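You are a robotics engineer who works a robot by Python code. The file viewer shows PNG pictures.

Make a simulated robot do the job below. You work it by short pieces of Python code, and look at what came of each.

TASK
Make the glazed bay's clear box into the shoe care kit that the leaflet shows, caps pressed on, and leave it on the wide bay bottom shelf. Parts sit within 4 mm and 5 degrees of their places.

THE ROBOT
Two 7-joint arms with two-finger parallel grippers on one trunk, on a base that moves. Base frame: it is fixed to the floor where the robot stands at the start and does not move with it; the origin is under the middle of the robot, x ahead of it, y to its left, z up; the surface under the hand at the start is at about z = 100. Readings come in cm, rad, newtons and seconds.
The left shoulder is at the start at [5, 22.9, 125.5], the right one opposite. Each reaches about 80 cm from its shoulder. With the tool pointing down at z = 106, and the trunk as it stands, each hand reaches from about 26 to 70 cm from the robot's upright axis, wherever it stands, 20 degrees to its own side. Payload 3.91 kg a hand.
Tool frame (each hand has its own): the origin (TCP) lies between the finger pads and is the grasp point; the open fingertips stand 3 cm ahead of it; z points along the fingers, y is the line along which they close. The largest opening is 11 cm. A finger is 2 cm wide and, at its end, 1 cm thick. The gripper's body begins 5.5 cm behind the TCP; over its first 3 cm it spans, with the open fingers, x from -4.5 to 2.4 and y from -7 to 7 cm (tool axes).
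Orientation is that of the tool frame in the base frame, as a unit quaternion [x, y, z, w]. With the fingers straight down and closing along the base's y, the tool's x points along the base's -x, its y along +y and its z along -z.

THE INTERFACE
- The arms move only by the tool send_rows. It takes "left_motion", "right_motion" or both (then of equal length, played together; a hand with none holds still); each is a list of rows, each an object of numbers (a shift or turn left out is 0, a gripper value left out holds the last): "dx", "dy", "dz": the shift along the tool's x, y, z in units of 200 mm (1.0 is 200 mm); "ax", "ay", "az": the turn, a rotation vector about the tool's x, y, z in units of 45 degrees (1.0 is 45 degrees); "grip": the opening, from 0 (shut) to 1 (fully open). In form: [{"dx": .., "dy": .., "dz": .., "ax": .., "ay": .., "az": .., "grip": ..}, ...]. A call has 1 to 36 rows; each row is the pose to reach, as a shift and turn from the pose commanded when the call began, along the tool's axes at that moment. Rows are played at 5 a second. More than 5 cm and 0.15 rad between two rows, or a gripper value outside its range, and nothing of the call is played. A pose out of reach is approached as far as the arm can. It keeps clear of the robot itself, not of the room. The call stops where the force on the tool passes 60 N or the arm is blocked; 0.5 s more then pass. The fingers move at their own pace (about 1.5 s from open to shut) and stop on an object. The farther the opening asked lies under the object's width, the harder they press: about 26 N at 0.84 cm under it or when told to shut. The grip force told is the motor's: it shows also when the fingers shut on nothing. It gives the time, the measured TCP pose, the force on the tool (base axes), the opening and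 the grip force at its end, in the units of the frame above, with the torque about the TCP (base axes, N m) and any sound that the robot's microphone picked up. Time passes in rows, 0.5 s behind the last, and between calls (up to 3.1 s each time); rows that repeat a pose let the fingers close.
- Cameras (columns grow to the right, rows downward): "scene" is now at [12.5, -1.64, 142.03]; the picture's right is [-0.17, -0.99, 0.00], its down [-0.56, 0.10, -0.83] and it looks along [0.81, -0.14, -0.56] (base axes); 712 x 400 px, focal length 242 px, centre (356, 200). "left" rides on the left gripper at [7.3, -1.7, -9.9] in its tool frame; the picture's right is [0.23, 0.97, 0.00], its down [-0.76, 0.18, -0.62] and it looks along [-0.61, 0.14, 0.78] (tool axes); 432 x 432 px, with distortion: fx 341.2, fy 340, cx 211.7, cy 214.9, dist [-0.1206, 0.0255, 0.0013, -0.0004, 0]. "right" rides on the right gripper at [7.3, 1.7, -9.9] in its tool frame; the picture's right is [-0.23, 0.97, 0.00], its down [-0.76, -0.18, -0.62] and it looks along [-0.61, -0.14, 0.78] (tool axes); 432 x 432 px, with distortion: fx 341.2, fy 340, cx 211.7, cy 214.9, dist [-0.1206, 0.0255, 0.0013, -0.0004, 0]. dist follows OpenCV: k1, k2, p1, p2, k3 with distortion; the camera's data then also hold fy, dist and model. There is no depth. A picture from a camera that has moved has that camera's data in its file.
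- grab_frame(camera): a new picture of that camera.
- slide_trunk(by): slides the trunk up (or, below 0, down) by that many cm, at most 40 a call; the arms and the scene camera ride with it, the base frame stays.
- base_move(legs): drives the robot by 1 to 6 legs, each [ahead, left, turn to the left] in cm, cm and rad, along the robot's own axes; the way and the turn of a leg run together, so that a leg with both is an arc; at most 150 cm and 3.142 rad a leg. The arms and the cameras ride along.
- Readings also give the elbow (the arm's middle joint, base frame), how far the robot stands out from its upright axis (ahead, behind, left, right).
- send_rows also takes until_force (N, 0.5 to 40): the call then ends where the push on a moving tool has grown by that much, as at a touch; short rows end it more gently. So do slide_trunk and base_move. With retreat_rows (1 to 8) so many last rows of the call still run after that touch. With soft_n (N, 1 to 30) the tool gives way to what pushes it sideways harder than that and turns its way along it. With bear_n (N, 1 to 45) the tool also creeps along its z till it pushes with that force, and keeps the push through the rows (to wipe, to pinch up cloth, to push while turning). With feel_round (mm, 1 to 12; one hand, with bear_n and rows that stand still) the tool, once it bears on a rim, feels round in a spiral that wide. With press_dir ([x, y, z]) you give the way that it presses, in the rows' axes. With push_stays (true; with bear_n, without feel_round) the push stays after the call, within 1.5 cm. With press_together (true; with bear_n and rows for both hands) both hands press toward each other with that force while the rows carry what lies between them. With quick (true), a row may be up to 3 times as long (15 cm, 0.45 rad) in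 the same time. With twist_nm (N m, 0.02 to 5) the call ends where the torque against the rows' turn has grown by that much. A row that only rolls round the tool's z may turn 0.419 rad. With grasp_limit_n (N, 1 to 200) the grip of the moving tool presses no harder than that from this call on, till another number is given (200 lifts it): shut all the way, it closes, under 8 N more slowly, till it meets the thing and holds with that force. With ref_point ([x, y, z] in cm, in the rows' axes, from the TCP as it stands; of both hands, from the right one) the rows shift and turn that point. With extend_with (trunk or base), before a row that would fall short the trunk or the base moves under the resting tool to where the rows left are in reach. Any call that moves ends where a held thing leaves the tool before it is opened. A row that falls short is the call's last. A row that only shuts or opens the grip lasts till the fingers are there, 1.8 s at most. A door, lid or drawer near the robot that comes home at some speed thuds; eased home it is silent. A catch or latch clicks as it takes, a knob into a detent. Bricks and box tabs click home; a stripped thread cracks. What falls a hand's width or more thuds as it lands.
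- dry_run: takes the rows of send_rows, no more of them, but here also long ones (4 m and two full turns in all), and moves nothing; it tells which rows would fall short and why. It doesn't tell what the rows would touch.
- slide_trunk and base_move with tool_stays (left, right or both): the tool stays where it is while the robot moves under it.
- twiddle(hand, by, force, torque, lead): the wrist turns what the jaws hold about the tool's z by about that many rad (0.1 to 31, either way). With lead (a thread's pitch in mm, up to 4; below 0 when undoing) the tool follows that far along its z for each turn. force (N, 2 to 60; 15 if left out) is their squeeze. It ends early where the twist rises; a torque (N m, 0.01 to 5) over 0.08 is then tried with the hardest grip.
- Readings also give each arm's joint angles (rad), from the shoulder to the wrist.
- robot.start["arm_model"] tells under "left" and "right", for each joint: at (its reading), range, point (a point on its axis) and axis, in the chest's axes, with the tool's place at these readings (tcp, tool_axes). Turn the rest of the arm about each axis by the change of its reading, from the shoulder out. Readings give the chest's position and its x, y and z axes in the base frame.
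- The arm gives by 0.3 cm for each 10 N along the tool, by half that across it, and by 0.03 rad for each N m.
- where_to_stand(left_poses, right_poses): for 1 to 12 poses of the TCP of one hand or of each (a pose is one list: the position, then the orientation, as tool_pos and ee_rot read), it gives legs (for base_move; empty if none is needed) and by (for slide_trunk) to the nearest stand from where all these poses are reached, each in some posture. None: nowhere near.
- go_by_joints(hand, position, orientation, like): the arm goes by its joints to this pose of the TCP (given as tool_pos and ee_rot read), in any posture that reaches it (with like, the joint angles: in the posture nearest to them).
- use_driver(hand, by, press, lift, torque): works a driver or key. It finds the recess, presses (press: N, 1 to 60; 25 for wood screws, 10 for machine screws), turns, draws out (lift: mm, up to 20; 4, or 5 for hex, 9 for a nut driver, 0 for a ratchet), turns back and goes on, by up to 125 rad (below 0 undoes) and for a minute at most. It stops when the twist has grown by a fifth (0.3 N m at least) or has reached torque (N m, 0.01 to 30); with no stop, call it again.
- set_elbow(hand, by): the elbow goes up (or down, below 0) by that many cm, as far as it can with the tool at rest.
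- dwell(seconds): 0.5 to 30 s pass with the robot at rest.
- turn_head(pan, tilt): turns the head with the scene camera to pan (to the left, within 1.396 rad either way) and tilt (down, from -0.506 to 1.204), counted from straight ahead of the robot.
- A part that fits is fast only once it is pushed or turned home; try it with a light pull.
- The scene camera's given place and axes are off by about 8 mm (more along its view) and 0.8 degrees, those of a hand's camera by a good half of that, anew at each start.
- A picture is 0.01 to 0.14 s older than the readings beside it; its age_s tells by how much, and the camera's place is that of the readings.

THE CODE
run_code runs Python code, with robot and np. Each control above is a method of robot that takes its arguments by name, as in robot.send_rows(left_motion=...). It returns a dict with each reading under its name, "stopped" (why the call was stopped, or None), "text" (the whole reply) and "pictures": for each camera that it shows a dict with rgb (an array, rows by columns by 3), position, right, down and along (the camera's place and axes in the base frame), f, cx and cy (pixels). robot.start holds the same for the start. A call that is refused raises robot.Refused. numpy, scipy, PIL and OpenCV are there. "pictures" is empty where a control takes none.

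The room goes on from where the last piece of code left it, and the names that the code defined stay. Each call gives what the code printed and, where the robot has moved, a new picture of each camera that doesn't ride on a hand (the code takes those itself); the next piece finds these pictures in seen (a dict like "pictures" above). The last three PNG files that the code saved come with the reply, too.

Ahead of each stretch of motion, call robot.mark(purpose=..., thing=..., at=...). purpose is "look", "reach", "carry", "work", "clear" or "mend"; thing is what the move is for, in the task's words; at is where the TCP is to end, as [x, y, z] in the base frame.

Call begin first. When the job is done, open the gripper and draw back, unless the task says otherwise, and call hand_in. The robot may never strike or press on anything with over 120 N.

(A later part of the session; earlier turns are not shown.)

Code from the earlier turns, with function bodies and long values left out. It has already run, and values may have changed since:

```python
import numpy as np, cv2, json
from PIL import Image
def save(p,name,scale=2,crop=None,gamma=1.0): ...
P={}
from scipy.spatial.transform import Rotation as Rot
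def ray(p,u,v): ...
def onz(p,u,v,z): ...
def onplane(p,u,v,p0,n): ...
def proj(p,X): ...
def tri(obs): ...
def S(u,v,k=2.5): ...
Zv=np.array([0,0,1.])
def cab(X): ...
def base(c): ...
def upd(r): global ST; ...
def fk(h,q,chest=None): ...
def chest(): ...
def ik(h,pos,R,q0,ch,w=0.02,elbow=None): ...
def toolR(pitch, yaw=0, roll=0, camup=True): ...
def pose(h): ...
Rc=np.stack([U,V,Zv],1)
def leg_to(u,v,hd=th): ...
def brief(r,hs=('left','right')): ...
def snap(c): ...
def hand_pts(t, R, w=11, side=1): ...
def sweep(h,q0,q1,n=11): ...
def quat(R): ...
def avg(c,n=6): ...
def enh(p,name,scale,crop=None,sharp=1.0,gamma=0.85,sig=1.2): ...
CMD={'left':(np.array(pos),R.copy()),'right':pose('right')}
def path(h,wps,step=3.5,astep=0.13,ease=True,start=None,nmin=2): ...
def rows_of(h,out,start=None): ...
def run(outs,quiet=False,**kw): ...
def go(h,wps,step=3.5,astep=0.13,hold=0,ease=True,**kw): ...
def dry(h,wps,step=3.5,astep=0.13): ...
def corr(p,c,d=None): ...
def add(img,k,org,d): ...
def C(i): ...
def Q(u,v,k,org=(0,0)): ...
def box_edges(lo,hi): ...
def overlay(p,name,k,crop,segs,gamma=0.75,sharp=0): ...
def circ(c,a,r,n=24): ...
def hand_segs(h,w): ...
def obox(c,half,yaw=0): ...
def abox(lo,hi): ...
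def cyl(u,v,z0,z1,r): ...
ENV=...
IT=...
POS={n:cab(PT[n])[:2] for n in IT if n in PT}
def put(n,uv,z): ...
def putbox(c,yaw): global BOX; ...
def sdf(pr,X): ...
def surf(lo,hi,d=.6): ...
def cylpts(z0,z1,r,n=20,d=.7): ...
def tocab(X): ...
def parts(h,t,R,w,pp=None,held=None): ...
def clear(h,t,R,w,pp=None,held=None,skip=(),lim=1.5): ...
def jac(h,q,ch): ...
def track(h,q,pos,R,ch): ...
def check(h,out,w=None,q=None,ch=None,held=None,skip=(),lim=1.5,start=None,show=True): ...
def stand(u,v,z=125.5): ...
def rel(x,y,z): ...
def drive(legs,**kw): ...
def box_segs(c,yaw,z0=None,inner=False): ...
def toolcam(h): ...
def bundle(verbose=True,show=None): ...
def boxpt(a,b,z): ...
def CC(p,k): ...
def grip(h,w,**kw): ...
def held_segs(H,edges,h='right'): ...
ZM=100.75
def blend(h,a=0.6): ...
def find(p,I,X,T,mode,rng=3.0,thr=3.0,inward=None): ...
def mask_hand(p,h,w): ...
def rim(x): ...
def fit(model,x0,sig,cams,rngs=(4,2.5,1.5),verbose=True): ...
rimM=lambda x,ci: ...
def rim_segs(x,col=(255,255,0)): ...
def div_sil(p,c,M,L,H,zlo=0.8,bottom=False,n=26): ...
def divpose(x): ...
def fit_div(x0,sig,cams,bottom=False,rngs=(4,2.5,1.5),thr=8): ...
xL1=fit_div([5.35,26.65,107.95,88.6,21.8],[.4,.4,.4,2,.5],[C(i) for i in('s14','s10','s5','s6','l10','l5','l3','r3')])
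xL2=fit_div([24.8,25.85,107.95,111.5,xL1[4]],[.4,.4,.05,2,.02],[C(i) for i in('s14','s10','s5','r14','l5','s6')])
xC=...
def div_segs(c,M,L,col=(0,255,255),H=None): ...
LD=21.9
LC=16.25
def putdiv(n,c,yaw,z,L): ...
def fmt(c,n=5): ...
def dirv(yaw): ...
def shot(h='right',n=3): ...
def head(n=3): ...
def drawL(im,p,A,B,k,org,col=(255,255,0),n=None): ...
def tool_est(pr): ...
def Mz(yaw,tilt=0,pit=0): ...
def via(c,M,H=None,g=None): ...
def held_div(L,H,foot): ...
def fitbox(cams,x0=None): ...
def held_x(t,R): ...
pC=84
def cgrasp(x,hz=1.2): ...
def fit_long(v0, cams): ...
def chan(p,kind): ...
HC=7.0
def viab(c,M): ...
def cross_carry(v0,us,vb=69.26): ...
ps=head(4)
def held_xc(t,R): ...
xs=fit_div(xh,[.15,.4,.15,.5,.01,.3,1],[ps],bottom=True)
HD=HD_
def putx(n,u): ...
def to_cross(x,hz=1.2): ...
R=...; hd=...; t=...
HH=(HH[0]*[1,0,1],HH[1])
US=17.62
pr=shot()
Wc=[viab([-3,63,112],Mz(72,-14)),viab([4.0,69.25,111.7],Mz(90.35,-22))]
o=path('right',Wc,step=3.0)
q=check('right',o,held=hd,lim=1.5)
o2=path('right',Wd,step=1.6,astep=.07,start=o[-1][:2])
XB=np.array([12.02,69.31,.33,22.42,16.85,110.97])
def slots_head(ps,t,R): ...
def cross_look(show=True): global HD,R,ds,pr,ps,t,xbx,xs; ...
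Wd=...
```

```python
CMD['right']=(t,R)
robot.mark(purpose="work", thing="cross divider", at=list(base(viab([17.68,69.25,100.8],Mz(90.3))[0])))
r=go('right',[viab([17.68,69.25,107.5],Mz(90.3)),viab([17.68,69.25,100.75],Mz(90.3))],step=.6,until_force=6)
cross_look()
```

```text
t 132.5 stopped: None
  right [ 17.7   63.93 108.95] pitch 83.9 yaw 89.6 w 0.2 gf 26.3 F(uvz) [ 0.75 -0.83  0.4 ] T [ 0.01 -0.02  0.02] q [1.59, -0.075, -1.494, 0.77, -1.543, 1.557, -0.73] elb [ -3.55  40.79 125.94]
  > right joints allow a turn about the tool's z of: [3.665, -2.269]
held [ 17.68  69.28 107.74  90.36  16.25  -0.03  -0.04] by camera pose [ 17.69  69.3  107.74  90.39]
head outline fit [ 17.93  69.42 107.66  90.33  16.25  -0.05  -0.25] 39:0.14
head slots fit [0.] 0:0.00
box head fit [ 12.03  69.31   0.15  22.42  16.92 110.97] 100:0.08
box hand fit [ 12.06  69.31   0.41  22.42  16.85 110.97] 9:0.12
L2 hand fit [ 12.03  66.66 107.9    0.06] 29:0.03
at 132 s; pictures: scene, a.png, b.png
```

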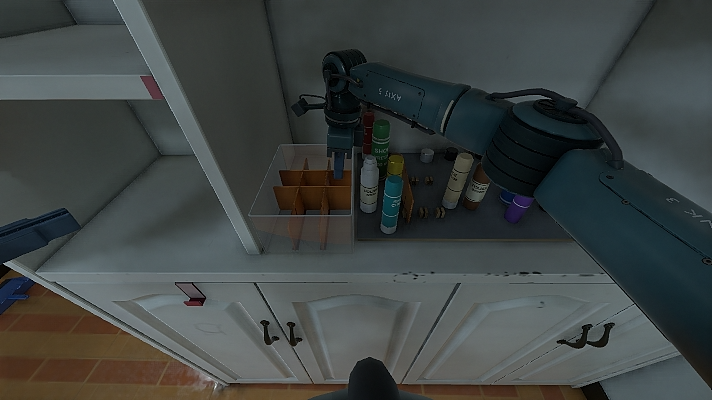

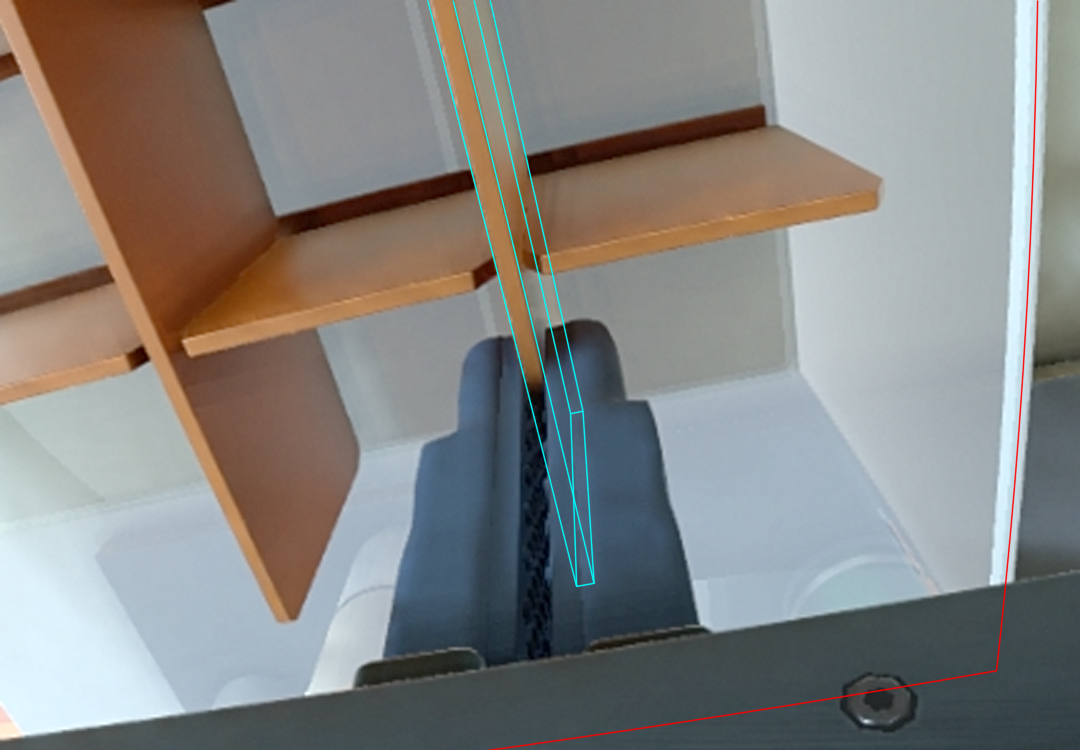

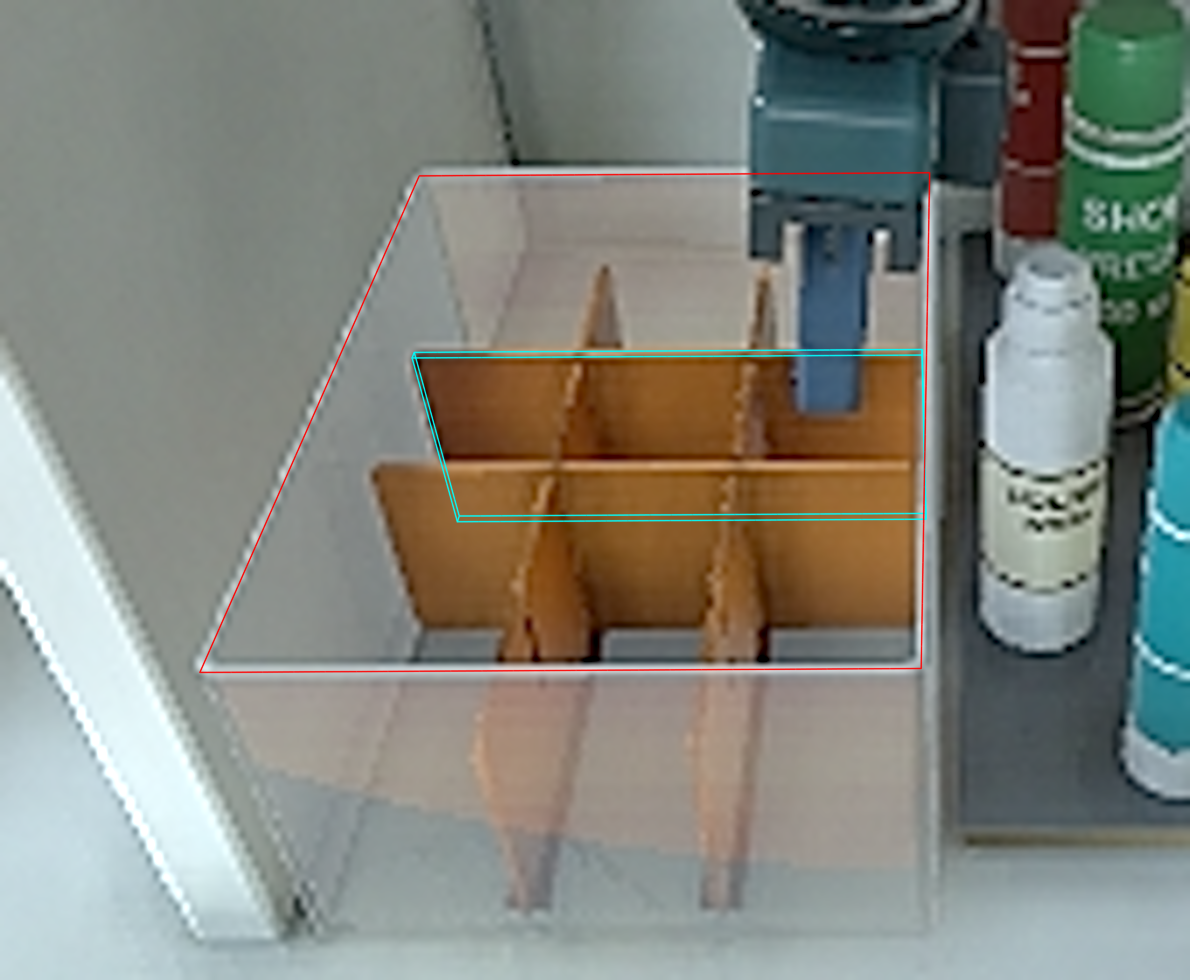

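```python
robot.mark(purpose="clear", thing="cross divider", at=list(base([16,64,114.8])))
r=grip('right',1.3,quiet=True);CMD['right']=(t,R);putx('x3',17.65)
G,Rg=cgrasp(xC[0],1.35);c0=cab(CMD['right'][0])
W=[(c0+[0,0,4.2],CMD['right'][1]),([5,63.5,115.3],toolR(80,68)),([-.3,55,115.3],toolR(80,36)),([2.5,47.5,114.5],toolR(82,10)),([8,47.6,113.3],Rg),(G+[0,-.1,3.6],Rg)]
o=path('right',W,step=3.0,astep=.14);q=check('right',o,lim=1.3)
check('right',path('right',[(G,Rg)],start=o[-1][:2]),q=q,start=o[-1][:2],lim=1.3)
robot.mark(purpose="reach", thing="cross divider", at=list(base(G)))
r=run({'right':o});blend('right',.6)
pr=shot();t,R=tool_est(pr)
x=fit_div(xC[0],[.3,.4,.02,2,.02],[pr]);print(xC[0])
overlay(pr,'b.png',2.5,(0,0,432,300),div_segs(*divpose(xC[0]),LC,H=7)+[(a,b) for n,z_,r_ in(('teal',113.77,1.3),('yellow',113.36,1.5)) for a,b in circ(base([*POS[n],z_]),Zv,r_)])
```

```text
17 rows, ik err 0.02 q end [ 1.68  0.51 -1.51  1.61 -1.57  1.63  1.1 ] elb [ -6.56  23.2  128.28] q4 0.75..2.00 q5 -1.57..-1.50 q6 1.57..1.65 q7 -0.73..1.15
    fing-x3 0.5@0, fing-yellow 0.8@16, fing-L2 1.2@0, fing-box 1.2@7
3 rows, ik err 0.01 q end [ 1.62  0.51 -1.55  1.63 -1.62  1.57  1.11] elb [ -6.48  23.08 126.61] q4 1.62..1.63 q5 -1.62..-1.58 q6 1.57..1.62 q7 1.10..1.11
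    fing-c1 0.5@1, body-teal 0.6@2, fing-yellow 0.8@2
t 136.9 stopped: None
  right [ 10.57  49.11 112.82] pitch 84.2 yaw 2.1 w 1.3 gf 0.1 F(uvz) [ 0.2  -0.36  0.3 ] T [-0.03  0.   -0.01] q [1.679, 0.51, -1.513, 1.609, -1.562, 1.628, 1.101] elb [ -6.71  23.41 128.17]
  > right joints allow a turn about the tool's z of: [1.92, -4.014]
fit [ 15.77  49.21 107.73  -0.23  16.09] 15:0.09
[ 15.77  49.14 107.73  -0.    16.09]
at 137 s; pictures: scene, b.png
```

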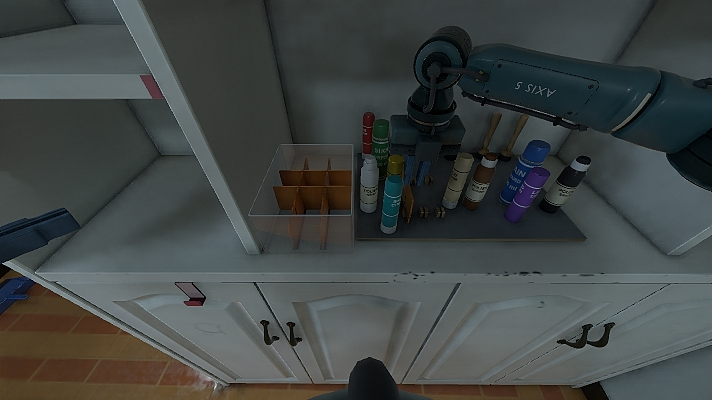

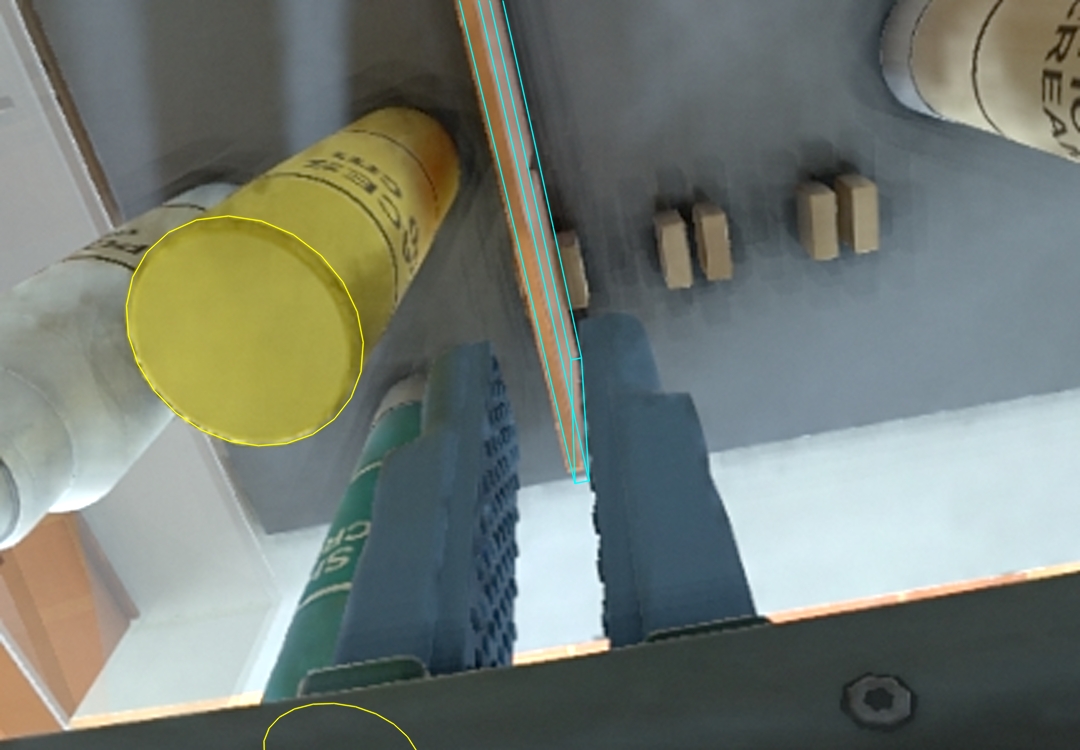

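```python
CMD['right']=(t,R);G[1]=49.2
r=run({'right':path('right',[(G,Rg)],step=1.8)+[(base(G),Rg,0.0)]});blend('right',.5)
pr=shot();t,R=tool_est(pr)
c,M=divpose([15.9,49.2,107.73,0]);HH=((R.T@(c-t))*[1,0,1],R.T@M);print(HH[0],Rot.from_matrix(HH[1].T@toolR(pC,0).T@Rc).as_rotvec()*57.3)
hd=held_div(LC,HC,False);ENV.pop('c1',None);US=6.6
Wc=[(cab(CMD['right'][0])+[0,0,3],CMD['right'][1]),viab([9,47.5,106.5],Mz(0)),viab([-3.5,47.5,109.5],Mz(3)),viab([-5.5,55,112],Mz(48,-8)),viab([-1.5,65,112],Mz(84,-18)),viab([4.0,69.3,111.7],Mz(90.3,-22))]
Wd=[viab([4.8,69.3,109.7],Mz(90.3,-17)),viab([5.8,69.3,108.7],Mz(90.3,-7)),viab([US,69.32,108.45],Mz(90.3,0))]
o=path('right',Wc,step=3.2);q=check('right',o,held=hd,lim=1.5,skip=['holders'])
o2=path('right',Wd,step=1.6,astep=.07,start=o[-1][:2]);check('right',o2,held=hd,lim=1.5,q=q,start=o[-1][:2]);d=dry('right',Wc+Wd)
```

```text
t 138.6 stopped: None
  right [ 10.4   49.25 108.89] pitch 83.6 yaw -1.5 w 0.2 gf 26.4 F(uvz) [0.43 0.33 0.8 ] T [-0.02 -0.06 -0.04] q [1.618, 0.513, -1.55, 1.637, -1.628, 1.567, 1.122] elb [ -6.35  23.11 126.47]
  > right joints allow a turn about the tool's z of: [1.92, -4.014]
[5.31 0.   1.82] [-0.15 -0.32  0.05]
22 rows, ik err 0.02 q end [ 1.78  0.21 -1.4   1.87 -1.7   1.64  0.05] elb [ -4.46  32.04 131.96] q4 1.62..2.32 q5 -1.70..-1.27 q6 1.58..1.79 q7 0.05..1.56
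    held-box 0.7@21, held-mat 0.9@0, fing-yellow 1.0@0, held-partL 1.2@21, held-yellow 1.4@0, held-teal 1.4@9, held-counter 1.4@0
7 rows, ik err 0.02 q end [ 1.67  0.14 -1.37  1.4  -1.47  1.69 -0.29] elb [ -3.66  34.3  128.76] q4 1.40..1.85 q5 -1.70..-1.47 q6 1.62..1.69 q7 -0.29..0.04
    held-box 0.1@6, wrist-shelf 0.5@2, held-L1 0.6@6, held-L2 0.6@6, held-partL 1.2@6
24 rows; every row is in reach
at 139 s; pictures: scene
```

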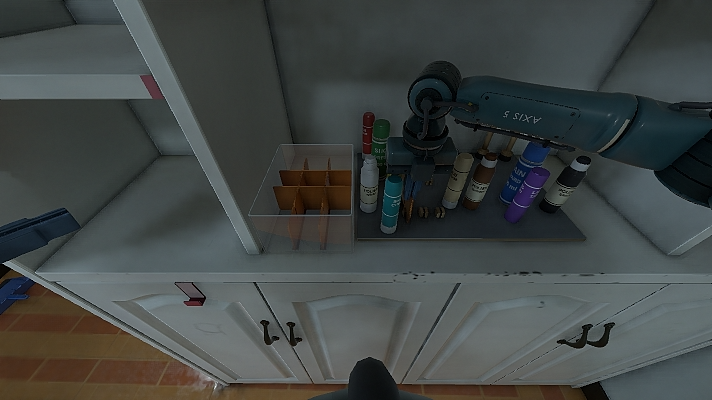

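```python
robot.mark(purpose="carry", thing="cross divider", at=list(base(viab([US,69.3,100.8],Mz(90.3))[0])))
r=run({'right':o});blend('right',.6)
cross_look(False);CMD['right']=(t,R)
if abs(ds)<.3:
    Wd=[viab([4.6,69.27,109.6],Mz(90.3,-20)),viab([5.6,69.27,108.6],Mz(90.3,-10)),viab([US,69.28,108.4],Mz(90.3,0))]
    r=go('right',Wd,step=1.6,astep=.07,until_force=5);blend('right',.4)
    cross_look()
```

```text
t 143.5 stopped: None
  right [  0.96  63.57 119.44] pitch 66.9 yaw 17.1 w 0.19 gf 26.0 F(uvz) [-0.2   0.36 -0.4 ] T [0.02 0.02 0.  ] q [1.827, 0.223, -1.438, 1.871, -1.669, 1.592, 0.058] elb [ -4.28  31.62 133.31]
  > right joints allow a turn about the tool's z of: [2.967, -2.967]
held [  1.37  69.09 118.32  90.29  16.25 -22.02  -0.18] by camera pose [  1.36  69.06 118.34  90.29]
head outline fit [  1.29  68.99 118.22  90.17  16.25 -22.08  -0.95] 31:0.15
head slots fit [0.13] 10:0.34
box head fit [ 12.01  69.26  -0.29  22.42  17.03 110.97] 84:0.14
box hand fit [ 12.    69.2   -0.07  22.42  16.85 110.97] 32:0.07
L2 hand fit [ 13.47  66.54 107.9   -0.03] 34:0.09
t 146.9 stopped: None
  right [  6.6   63.83 116.44] pitch 83.6 yaw 89.3 w 0.19 gf 26.0 F(uvz) [0.31 1.12 0.1 ] T [-0.02  0.01  0.02] q [1.703, 0.143, -1.421, 1.403, -1.436, 1.651, -0.293] elb [ -3.69  34.15 129.58]
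  > right joints allow a turn about the tool's z of: [3.316, -2.618]
held [  6.56  69.3  115.32  90.38  16.25   0.02  -0.07] by camera pose [  6.55  69.3  115.31  90.4 ]
head outline fit [  6.39  69.19 115.18  90.35  16.25  -0.01  -0.48] 42:0.17
head slots fit [0.08] 9:0.27
box head fit [ 12.01  69.31   0.27  22.42  16.86 110.97] 96:0.14
box hand fit [ 11.97  69.29   0.06  22.42  16.85 110.97] 28:0.12
L2 hand fit [ 12.25  66.6  107.9   -0.05] 39:0.06
at 147 s; pictures: scene, a.png, b.png
```

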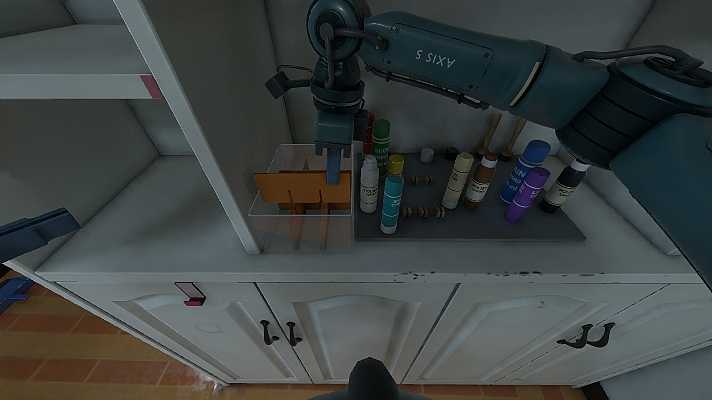

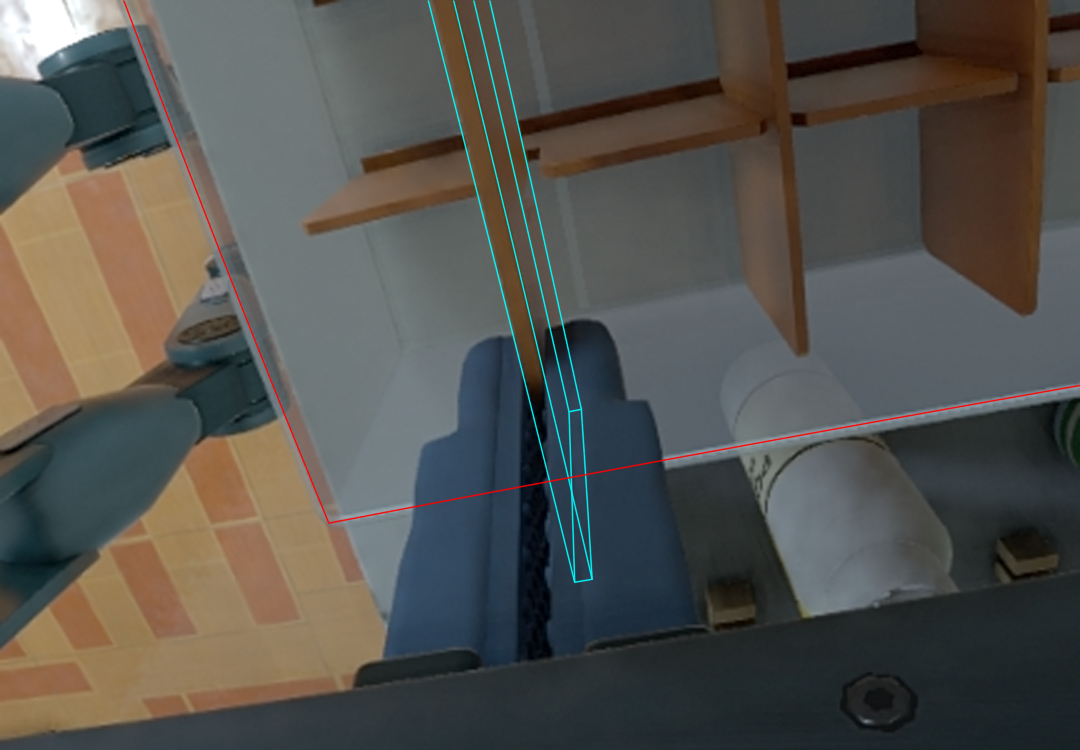

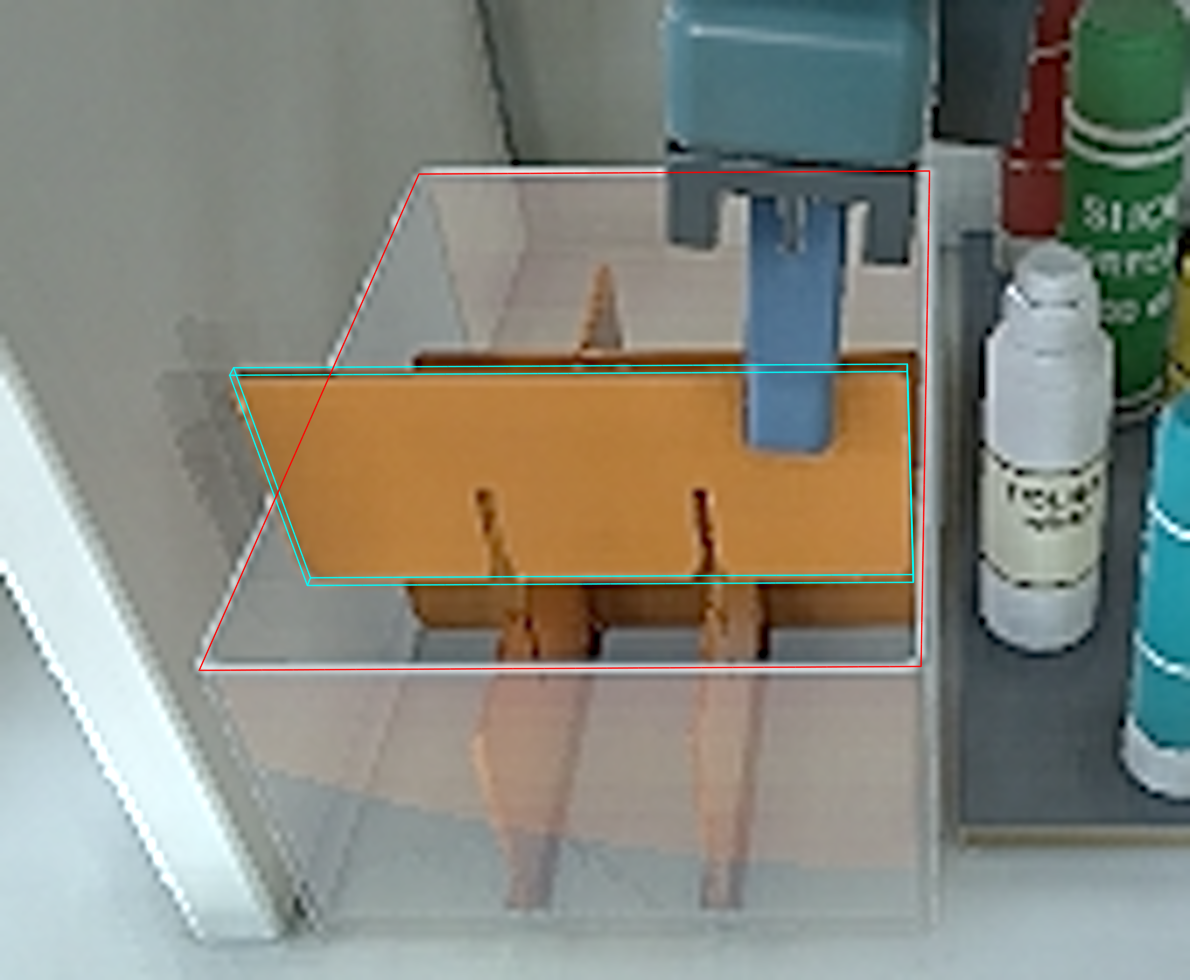

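```python
CMD['right']=(t,R)
robot.mark(purpose="work", thing="cross divider", at=list(base(viab([6.64,69.27,100.8],Mz(90.2))[0])))
r=go('right',[viab([6.64,69.27,107.5],Mz(90.2)),viab([6.64,69.27,100.75],Mz(90.2))],step=.6,until_force=6)
cross_look()
```

```text
t 150.4 stopped: None
  right [  6.6   63.92 108.94] pitch 83.7 yaw 88.4 w 0.19 gf 26.1 F(uvz) [ 0.85 -0.07  0.  ] T [-0.02 -0.04  0.  ] q [1.583, 0.164, -1.504, 1.457, -1.538, 1.532, -0.283] elb [ -3.45  33.34 125.64]
  > right joints allow a turn about the tool's z of: [3.316, -2.618]
held [  6.63  69.29 107.72  90.35  16.25  -0.02  -0.04] by camera pose [  6.62  69.3  107.71  90.42]
head outline fit [  6.6   69.36 107.52  90.45  16.25   0.     0.58] 32:0.15
head slots fit [0.] 0:0.00
box head fit [ 12.02  69.22  -0.09  22.42  17.11 110.97] 93:0.08
box hand fit [ 12.03  69.31   0.28  22.42  16.85 110.97] 6:0.07
L2 hand fit [ 12.03  66.64 107.9    0.06] 28:0.04
at 150 s; pictures: scene, a.png, b.png
```

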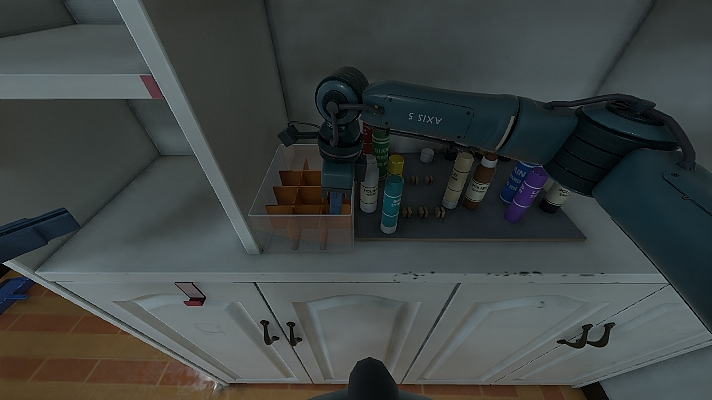

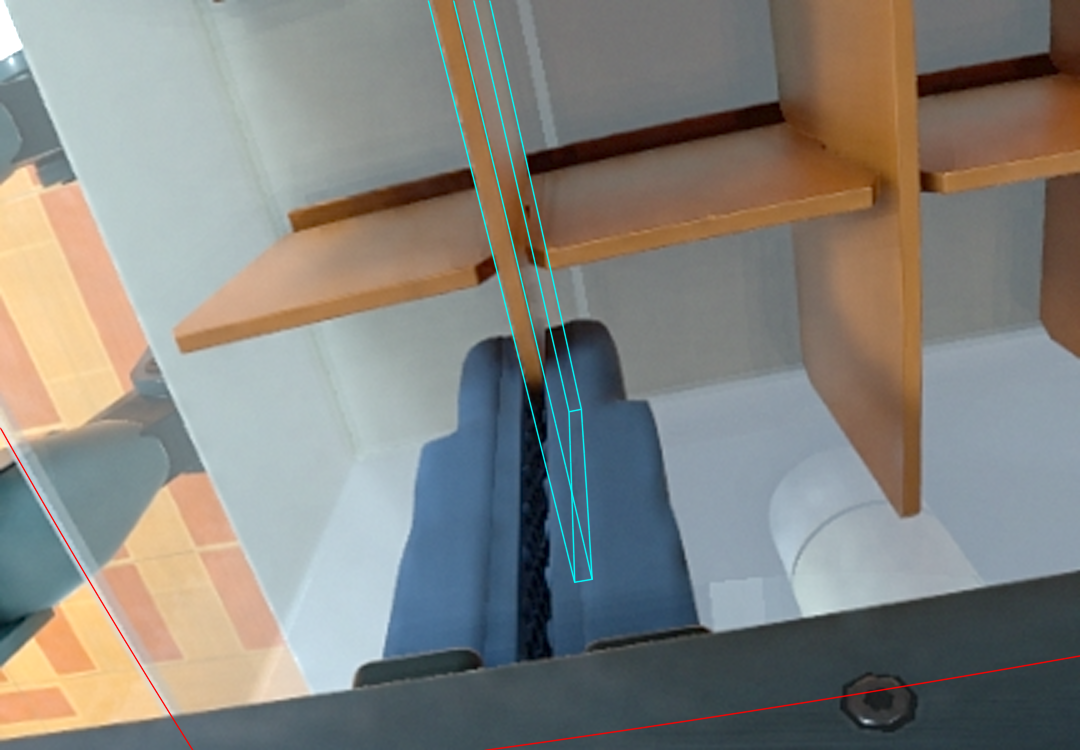

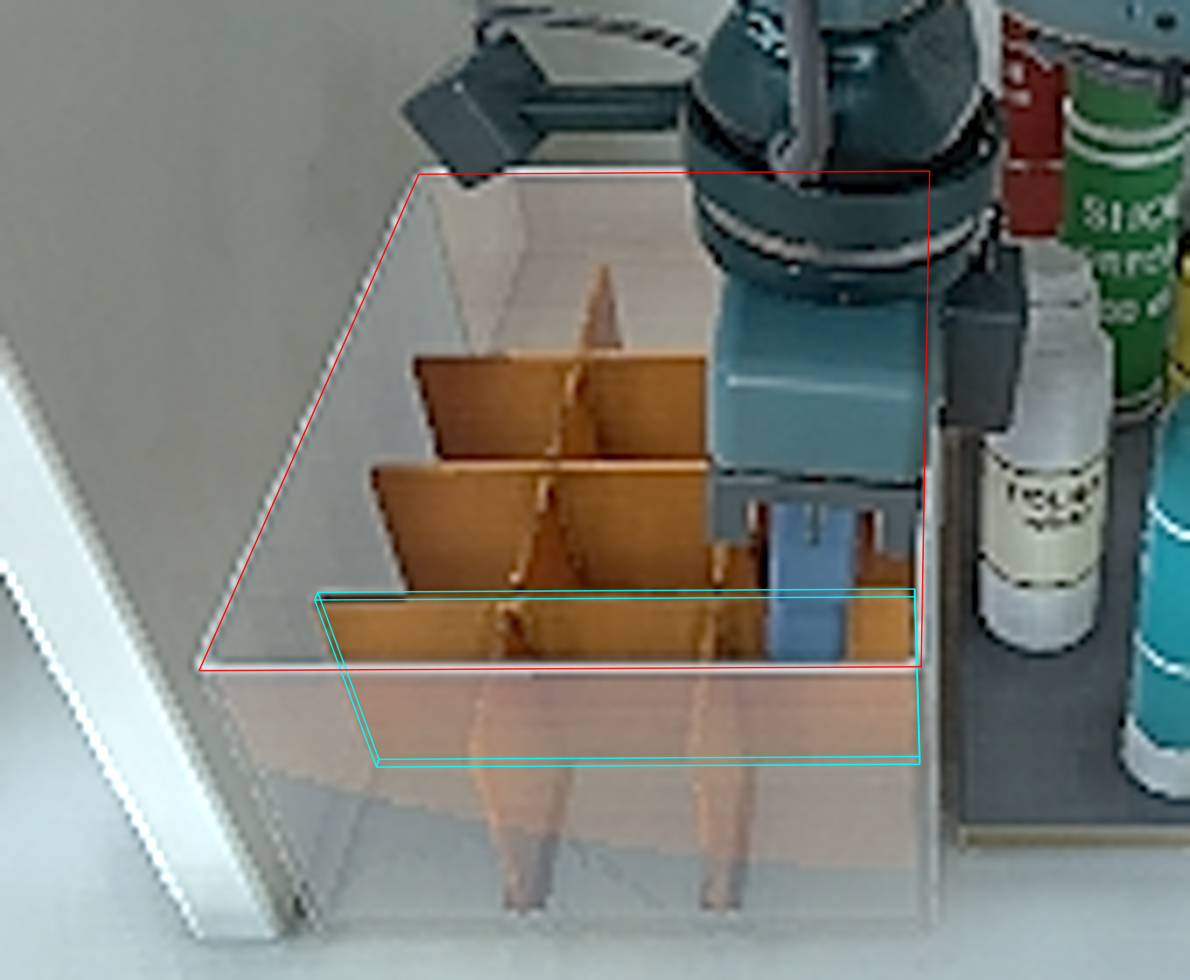

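```python
p4=P['l4']
def nrm(uv): 
    K=np.array([[p4['f'],0,p4['cx']],[0,p4['fy'],p4['cy']],[0,0,1]]);return cv2.undistortPoints(np.array(uv,float).reshape(-1,1,2),K,np.array(p4['dist'],float)).reshape(-1,2)
cor=[Q(*uv,7,(80,160)) for uv in((1387,173),(1706,173),(1670,575),(1366,577))]
Hm=cv2.getPerspectiveTransform(np.float32([[-8.425,11.21],[8.425,11.21],[8.425,-11.21],[-8.425,-11.21]]),np.float32(nrm(cor)))
k=40;gx,gy=np.meshgrid(np.arange(-10,10,1/k),np.arange(13,-13,-1/k));XY=np.stack([gx,gy,np.ones_like(gx)],-1)@Hm.T;XY=XY[...,:2]/XY[...,2:]
cam0=dict(p4);cam0.update(position=np.zeros(3),right=np.array([1.,0,0]),down=np.array([0,1.,0]),along=np.array([0,0,1.]))
uv=proj(cam0,np.c_[XY.reshape(-1,2),np.ones(gx.size)]).reshape(*gx.shape,2).astype(np.float32)
im=p4['f32'];im=im+1.2*(im-cv2.GaussianBlur(im,(0,0),1.2));rect=cv2.remap(im,uv[...,0],uv[...,1],cv2.INTER_CUBIC);rect=np.clip(rect/np.percentile(rect,99)*255,0,255).astype(np.uint8).copy()
lum=rect.astype(float).mean(2)
prof=lum[int(3*k):int(23*k)].mean(0);xs_=gx[0]
from scipy.signal import find_peaks
rows_y=np.r_[[slice(int((13-y-.25)*k),int((13-y+.25)*k)) for y in(10.6,5.0,-.6,-6.1)]]
pf=np.mean([lum[s_].mean(0) for s_ in rows_y],0);print('vertical lines',xs_[find_peaks(-pf,prominence=15)[0]])
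pf=np.mean([lum[:,int((x+10)*k)-8:int((x+10)*k)+8].mean(1) for x in(-3.9,3.9,1.8,-1.8)],0);print('horizontal lines',gy[:,0][find_peaks(-pf,prominence=12)[0]])
for j,y in enumerate((8.3,2.76,-2.76,-8.3)):
    o_=[]
    for x in(-5.8,0,5.8):
        m=np.hypot(gx-x,gy-y)<2.25;best=None
        gxx,gyy=np.gradient(cv2.GaussianBlur(rect.astype(np.float32),(0,0),3),axis=(1,0))
        a=np.linspace(0,2*np.pi,48,endpoint=False)
        for dx in np.arange(-.5,.51,.05):
          for dy in np.arange(-.5,.51,.05):
            for r_ in np.arange(1.3,2.35,.1):
                iu=((x+dx+r_*np.cos(a)+10)*k).astype(int);iv=((13-y-dy-r_*np.sin(a))*k).astype(int)
                s_=(gxx[iv,iu].mean(1)*np.cos(a)-gyy[iv,iu].mean(1)*np.sin(a)).mean()
                if best is None or s_>best[0]: best=(s_,x+dx,y+dy,r_)
        o_.append('(%.2f %.2f r%.1f)'%best[1:]);cv2.circle(rect,(int((best[1]+10)*k),int((13-best[2])*k)),int(best[3]*k),(255,0,0),1)
    print(*o_)
Image.fromarray(rect).save('a.png')
```

```text
vertical lines [-8.47 -5.9  -2.87  2.68  5.75  8.3 ]
horizontal lines [ 11.22   8.42   5.57   2.75   0.1   -2.8   -5.58  -8.33 -11.18]
(-5.85 8.30 r2.0) (-0.05 8.35 r1.6) (5.70 8.35 r2.0)
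(-5.95 2.81 r1.5) (-0.05 2.81 r1.8) (5.70 2.81 r2.0)
(-5.90 -2.81 r1.7) (-0.10 -2.76 r1.6) (5.70 -2.76 r1.5)
(-5.90 -8.30 r1.6) (-0.10 -8.30 r1.7) (5.65 -8.25 r1.6)
at 150 s; pictures: a.png
```

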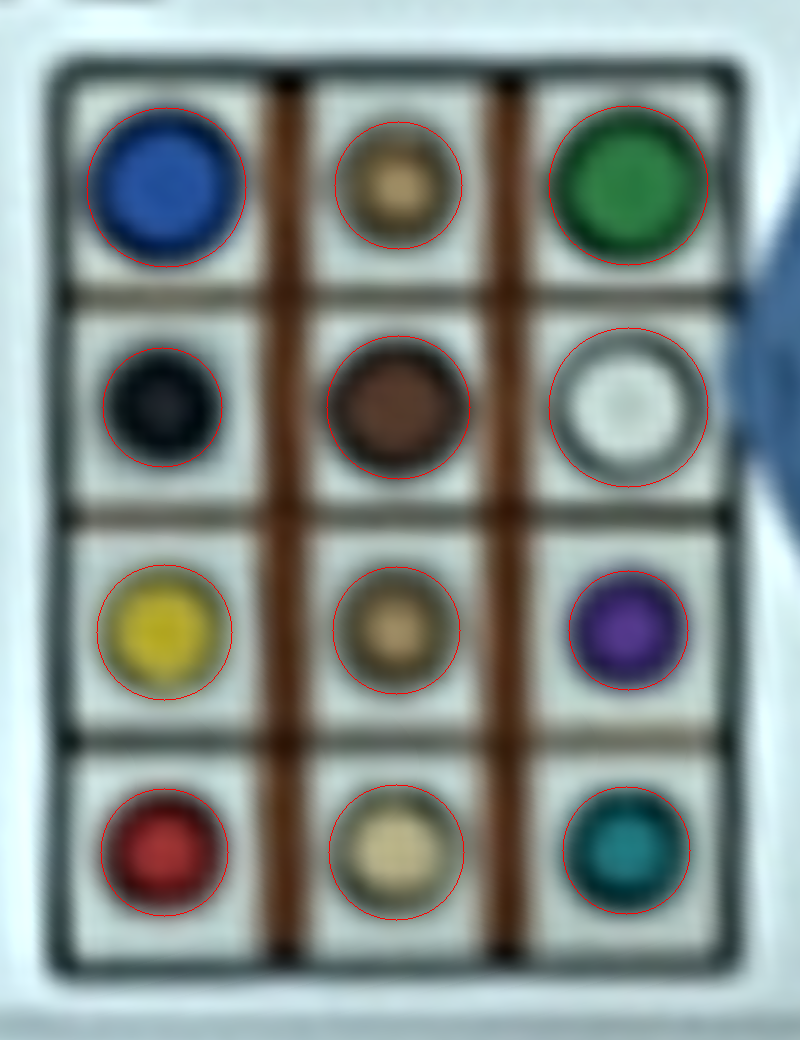

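```python
def visible(p,X,skip,env=None):
    env=env or ENV;Xc=tocab(X);cc=cab(p['position']);D=cc-Xc;Ln=np.linalg.norm(D,axis=1);D/=Ln[:,None]
    s_=np.arange(.6,26,.45);Y=(Xc[:,None]+s_[None,:,None]*D[:,None]);okr=(s_[None]<Ln[:,None]).ravel();Y=Y.reshape(-1,3);hit=np.zeros(len(Y),bool)
    for n,prs in env.items():
        if n in skip or n in('box','lower','counter','mat','door','hinge','sideR','gshelf','lshelf','back'): continue
        for pr_ in prs: hit|=(sdf(pr_,Y)<.22)&okr
    return ~hit.reshape(len(X),-1).any(1)
def side_pts(p,c,ax,r,hs):
    """silhouette points of a cylinder with foot centre c and axis ax"""
    w=p['position']-c;w=w-(w@ax)*ax;d=np.linalg.norm(w);e1=w/d;e2=np.cross(ax,e1);ca=min(r/d,.999);sa=np.sqrt(1-ca*ca)
    X=np.array([c+h_*ax+r*(ca*e1+s_*sa*e2) for s_ in(1,-1) for h_ in hs]);return X,np.tile(ax,(len(X),1))
def ring_pts(p,c,ax,r,a0,a1,n=14,e1=None):
    if e1 is None: w=p['position']-c;w=w-(w@ax)*ax;e1=w/np.linalg.norm(w)
    e2=np.cross(ax,e1);a=np.radians(np.linspace(a0,a1,n))
    return c+r*(np.cos(a)[:,None]*e1+np.sin(a)[:,None]*e2),-np.sin(a)[:,None]*e1+np.cos(a)[:,None]*e2
GEO={'can':dict(r=2.05,h=(1,14),top=15.0,rt=1.85),'tube':dict(r=1.58,h=(2.3,12),top=13.0,rt=1.3),'lace':dict(r=1.5,h=(1,12.2),top=12.6,rt=1.45),'polish':dict(r=1.82,h=(1,9.3),top=13.4,rt=.85),'brush':dict(r=.62,h=(8,12),top=12.7,rt=.45),'cap':dict(r=1.48,h=(.3,2.5),top=2.8,rt=1.4)}
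def fit_item(n,cams,env=None,x0=None,sig=(.3,.3,.15,.3,.1),z0=None,verbose=False,rngs=(3.5,2,1.5)):
    g=GEO[IT[n]];z0=ZM if z0 is None else z0;x0=np.r_[POS[n],g['r'],g['top'],g['rt']] if x0 is None else x0
    def pts_(x,p):
        c=base([x[0],x[1],z0]);X,T=side_pts(p,c,Zv,x[2],np.linspace(*g['h'],10));X2,T2=ring_pts(p,c+x[3]*Zv,Zv,x[4],115,245,9)
        return np.vstack([X,X2]),np.vstack([T,T2])
    vis=[visible(p,pts_(x0,p)[0],[n],env) for p in cams]
    def mod(x,ci):
        X,T=pts_(x,cams[ci]);return [(X[vis[ci]],T[vis[ci]],'rgb','any',None,7)]
    use=[i for i in range(len(cams)) if vis[i].sum()>2];cams=[cams[i] for i in use];vis=[vis[i] for i in use]
    return fit(mod,x0,sig,cams,rngs,verbose)[0]
ENV0={n:ENV[n] for n in IT};ENV0['partL']=ENV['partL'];E_=ENV;ENV=ENV0
putdiv('L1',xL1,xL1[3],ZM,LD);putdiv('L2',xL2,xL2[3],ZM,LD)
for n,x in zip(('c1','c2','c3'),xC): putdiv(n,x,0,ZM,LC)
ENV=E_
cams=[C(i) for i in('s14','s10','s6','s5','l5','r13','r14','l10','r3','r1')]+[P['r15']]
FIT={}
for n in IT:
    print(n,POS[n],end=' ');FIT[n]=fit_item(n,cams,ENV0,verbose=True)
```

```text
blue [15.14 24.95] fit [14.89 24.95  1.98 15.01  1.68] 22:0.18 22:0.21 20:0.17 21:0.20 17:0.49 0:0.00 0:0.00 19:0.28 3:1.16 1:0.86 12:0.61
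green [24.3  54.55] fit [24.22 54.51  1.98 15.14  1.55] 18:0.15 17:0.20 21:0.23 19:0.14 10:0.41 4:0.78 20:0.51 15:0.20 0:0.00 0:0.00 0:0.00
teal [ 6.7  53.49] fit [ 6.62 53.5   1.57 13.17  1.18] 28:0.20 29:0.16 26:0.24 29:0.25 29:0.32 29:0.08 0:0.00 29:0.23 0:0.00 0:0.00 0:0.00
beige [14.05 38.86] fit [13.76 38.87  1.57 13.14  1.24] 27:0.10 26:0.15 28:0.10 27:0.17 25:0.15 0:0.00 0:0.00 18:0.42 0:0.00 0:0.00 0:0.00
red [33.37 57.  ] fit [33.21 56.97  1.52 13.07  1.18] 19:0.14 16:0.12 19:0.23 17:0.30 5:0.27 0:0.00 23:0.20 12:0.16 0:0.00 0:0.00 0:0.00
yellow [13.7  52.32] fit [13.65 52.34  1.51 12.6   1.43] 22:0.12 20:0.19 25:0.15 25:0.15 17:0.23 23:0.12 0:0.00 19:0.26 0:0.00 0:0.00 0:0.00
purple [ 9.57 26.59] fit [ 9.4  26.56  1.53 12.64  1.42] 22:0.18 22:0.20 22:0.26 21:0.18 24:0.21 0:0.00 0:0.00 19:0.42 0:0.00 0:0.00 0:0.00
white [12.77 57.45] fit [12.74 57.44  1.82 13.52  0.8 ] 19:0.08 29:0.14 18:0.27 6:0.08 29:0.22 29:0.20 0:0.00 25:0.13 0:0.00 0:0.00 0:0.00
brown [13.67 34.08] fit [13.59 34.06  1.84 13.48  0.89] 21:0.21 26:0.12 26:0.15 26:0.14 25:0.20 0:0.00 0:0.00 18:0.41 0:0.00 0:0.00 0:0.00
black [12.66 16.99] fit [12.51 17.05  1.79 13.42  0.84] 25:0.17 25:0.18 24:0.20 24:0.16 5:1.09 0:0.00 0:0.00 15:0.20 14:0.85 15:0.54 0:0.00
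br1 [33.49 24.18] fit [33.46 24.2   0.91 12.94  0.51] 26:0.52 29:0.20 22:0.16 29:0.07 24:0.23 0:0.00 0:0.00 17:0.17 0:0.00 0:0.00 0:0.00
br2 [32.62 17.89] fit [32.53 17.92  0.87 12.98  0.53] 16:0.21 26:0.14 25:0.16 29:0.08 29:0.23 0:0.00 0:0.00 20:0.15 0:0.00 0:0.00 0:0.00
capk [33.19 33.21] fit [33.03 33.09  1.61  2.7   1.56] 15:0.22 12:0.22 15:0.14 29:0.25 0:0.00 24:0.26 0:0.00 0:0.00 23:0.44
capw [32.28 40.33] fit [32.09 40.35  1.65  2.77  1.66] 29:0.23 27:0.12 4:0.12 2:1.06 23:0.16 0:0.00 15:0.21 0:0.00 4:0.63
capb [30.14 49.57] fit [30.27 49.44  1.66  2.69  1.58] 5:0.35 11:0.34 18:0.23 12:0.20 0:0.00 0:0.00 0:0.00 0:0.00 0:0.00
at 150 s; pictures: none, as the robot has not moved
```

```python
robot.mark(purpose="clear", thing="cross divider", at=list(base([5,64,115])))
r=grip('right',1.3,quiet=True);CMD['right']=(t,R);putx('x1',6.6)
putbox([12.03,69.31],.25)
KIND={'can':[(0,15.05,1.98)],'tube':[(0,13.1,1.58)],'lace':[(0,12.6,1.52)],'polish':[(0,10.0,1.82),(10,10.7,1.6),(10.7,12.55,1.35),(12.55,13.45,1.05)],'brush':[(0,3.2,1.55),(3.2,12.9,.85)],'cap':[(0,2.75,1.62)]}
GEO={'can':dict(r=1.98,h=(1,14),top=15.05,rt=1.6),'tube':dict(r=1.57,h=(2.3,12),top=13.1,rt=1.2),'lace':dict(r=1.51,h=(1,12.2),top=12.6,rt=1.43),'polish':dict(r=1.82,h=(1,9.3),top=13.45,rt=.85),'brush':dict(r=.85,h=(9,12),top=12.9,rt=.5),'cap':dict(r=1.62,h=(.3,2.4),top=2.73,rt=1.57)}
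for n in IT: put(n,FIT[n][:2],ZM)
ZF=100.55
CELL={'blue':(8.32,5.82),'br1':(8.32,0),'green':(8.32,-5.82),'black':(2.79,5.82),'brown':(2.79,0),'white':(2.79,-5.82),'yellow':(-2.79,5.82),'br2':(-2.79,0),'purple':(-2.79,-5.82),'red':(-8.32,5.82),'beige':(-8.32,0),'teal':(-8.32,-5.82)}
# grasp: pitch, TCP behind the axis, TCP height over the foot, gripped width
GR={'can':(42,1.0,13.8,3.95),'tube':(42,1.2,13.5,3.15),'lace':(42,1.2,13.45,3.0),'polish':(42,1.2,13.55,2.65),'brush':(42,1.1,12.6,1.7)}
def gpose(n,uvz,yaw,kind=None):
    p_,df,hz,w=GR[kind or IT[n]];return np.array(uvz,float)+[0,0,hz]-df*dirv(yaw),toolR(p_,yaw)
E_=ENV;ENV=dict(ENV);PO_=dict(POS)
for n in CELL:
    w=GR[IT[n]][3];res=[]
    for yw in range(-40,61,10):
        T_,R_=gpose(n,[*POS[n],ZM],yw);c_=clear('right',base(T_),R_,w+1.4,skip=[n],lim=2);res.append('%d:%.1f'%(yw,min([2]+list(c_.values()))))
    print(n,'pick ',*res);res=[]
    ENV.pop(n)
    for yw in range(0,71,10):
        T_,R_=gpose(n,boxpt(*CELL[n],ZF),yw);c_=clear('right',base(T_),R_,w+.8,lim=2);cb=c_.pop('fing-box',2);k_=min(c_,key=c_.get) if c_ else '';res.append('%d:%.1f%s'%(yw,min([2]+list(c_.values())),'('+k_[:1]+k_[4:]+')' if c_ and c_[k_]<.6 else ''))
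    print('    place',*res,'rim %.1f'%cb)
    put(n,boxpt(*CELL[n],0),ZF)
ENV=E_;POS.update(PO_)
```

```text
blue pick  -40:1.7 -30:2.0 -20:2.0 -10:2.0 0:2.0 10:1.6 20:1.3 30:0.9 40:0.4 50:0.1 60:-0.1
    place 0:-1.2(b-partL) 10:-1.4(b-partL) 20:-0.7(b-partL) 30:-0.4(f-partL) 40:-0.4(f-partL) 50:-0.2(f-partL) 60:0.1(f-partL) 70:0.5(f-partL) rim 0.6
br1 pick  -40:-0.4 -30:-0.2 -20:0.1 -10:0.4 0:0.8 10:0.4 20:0.1 30:-0.2 40:-0.4 50:-0.5 60:-0.5
    place 0:1.0 10:1.0 20:1.1 30:1.0 40:1.0 50:1.1 60:1.3 70:1.7 rim 0.3
green pick  -40:2.0 -30:2.0 -20:2.0 -10:2.0 0:2.0 10:2.0 20:2.0 30:2.0 40:2.0 50:2.0 60:2.0
    place 0:1.0 10:1.2 20:0.8 30:0.8 40:0.9 50:0.8 60:0.9 70:2.0 rim 0.6
black pick  -40:2.0 -30:2.0 -20:2.0 -10:2.0 0:2.0 10:2.0 20:2.0 30:2.0 40:2.0 50:2.0 60:2.0
    place 0:-1.2(b-partL) 10:-1.4(b-partL) 20:-0.6(b-partL) 30:0.2(f-partL) 40:0.3(f-partL) 50:0.4(f-partL) 60:0.3(f-blue) 70:0.4(f-blue) rim 1.2
brown pick  -40:-0.2 -30:-0.5 -20:-0.6 -10:-0.4 0:-0.3 10:-0.0 20:-0.1 30:-0.2 40:0.0 50:0.5 60:1.0
    place 0:1.2 10:1.4 20:1.4 30:1.3 40:1.3 50:1.5 60:1.5 70:1.6 rim 2.0
white pick  -40:0.8 -30:0.4 -20:0.2 -10:0.3 0:0.4 10:0.1 20:0.0 30:-0.1 40:-0.0 50:0.2 60:0.6
    place 0:1.2 10:1.4 20:1.4 30:1.1 40:0.7 50:0.4(f-green) 60:0.3(f-green) 70:0.4(f-green) rim 1.6
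yellow pick  -40:1.5 -30:1.1 -20:1.0 -10:1.0 0:1.0 10:1.1 20:1.6 30:1.2 40:1.0 50:1.0 60:1.3
    place 0:-1.3(b-partL) 10:-1.4(b-partL) 20:-0.6(b-partL) 30:0.1(f-partL) 40:0.2(f-partL) 50:0.3(f-partL) 60:0.6(f-partL) 70:0.9 rim 1.0
br2 pick  -40:0.6 -30:0.7 -20:1.0 -10:1.4 0:1.8 10:1.4 20:1.0 30:0.7 40:0.6 50:0.5 60:0.4
    place 0:1.5 10:1.5 20:1.5 30:1.5 40:1.4 50:1.3 60:1.3 70:1.4 rim 2.0
purple pick  -40:2.0 -30:2.0 -20:2.0 -10:2.0 0:2.0 10:2.0 20:2.0 30:2.0 40:2.0 50:2.0 60:2.0
    place 0:1.5 10:1.6 20:1.7 30:1.6 40:1.3 50:1.0 60:0.8 70:0.8 rim 1.5
red pick  -40:-0.5 -30:-0.2 -20:0.2 -10:0.7 0:1.2 10:0.7 20:0.2 30:-0.2 40:-0.5 50:-0.7 60:-0.8
    place 0:-0.0(f-partL) 10:-0.0(f-partL) 20:0.0(f-partL) 30:0.1(f-partL) 40:0.1(f-partL) 50:0.3(f-partL) 60:0.5(f-partL) 70:0.7 rim 0.4
beige pick  -40:2.0 -30:2.0 -20:2.0 -10:2.0 0:2.0 10:2.0 20:2.0 30:2.0 40:2.0 50:2.0 60:2.0
    place 0:0.7 10:0.7 20:0.9 30:0.8 40:0.9 50:1.3 60:1.3 70:1.4 rim 0.4
teal pick  -40:2.0 -30:2.0 -20:2.0 -10:2.0 0:2.0 10:2.0 20:2.0 30:2.0 40:2.0 50:2.0 60:2.0
    place 0:0.7 10:0.7 20:0.9 30:0.8 40:0.9 50:0.7 60:0.6(f-purple) 70:0.7 rim 0.4
at 151 s; pictures: scene
```

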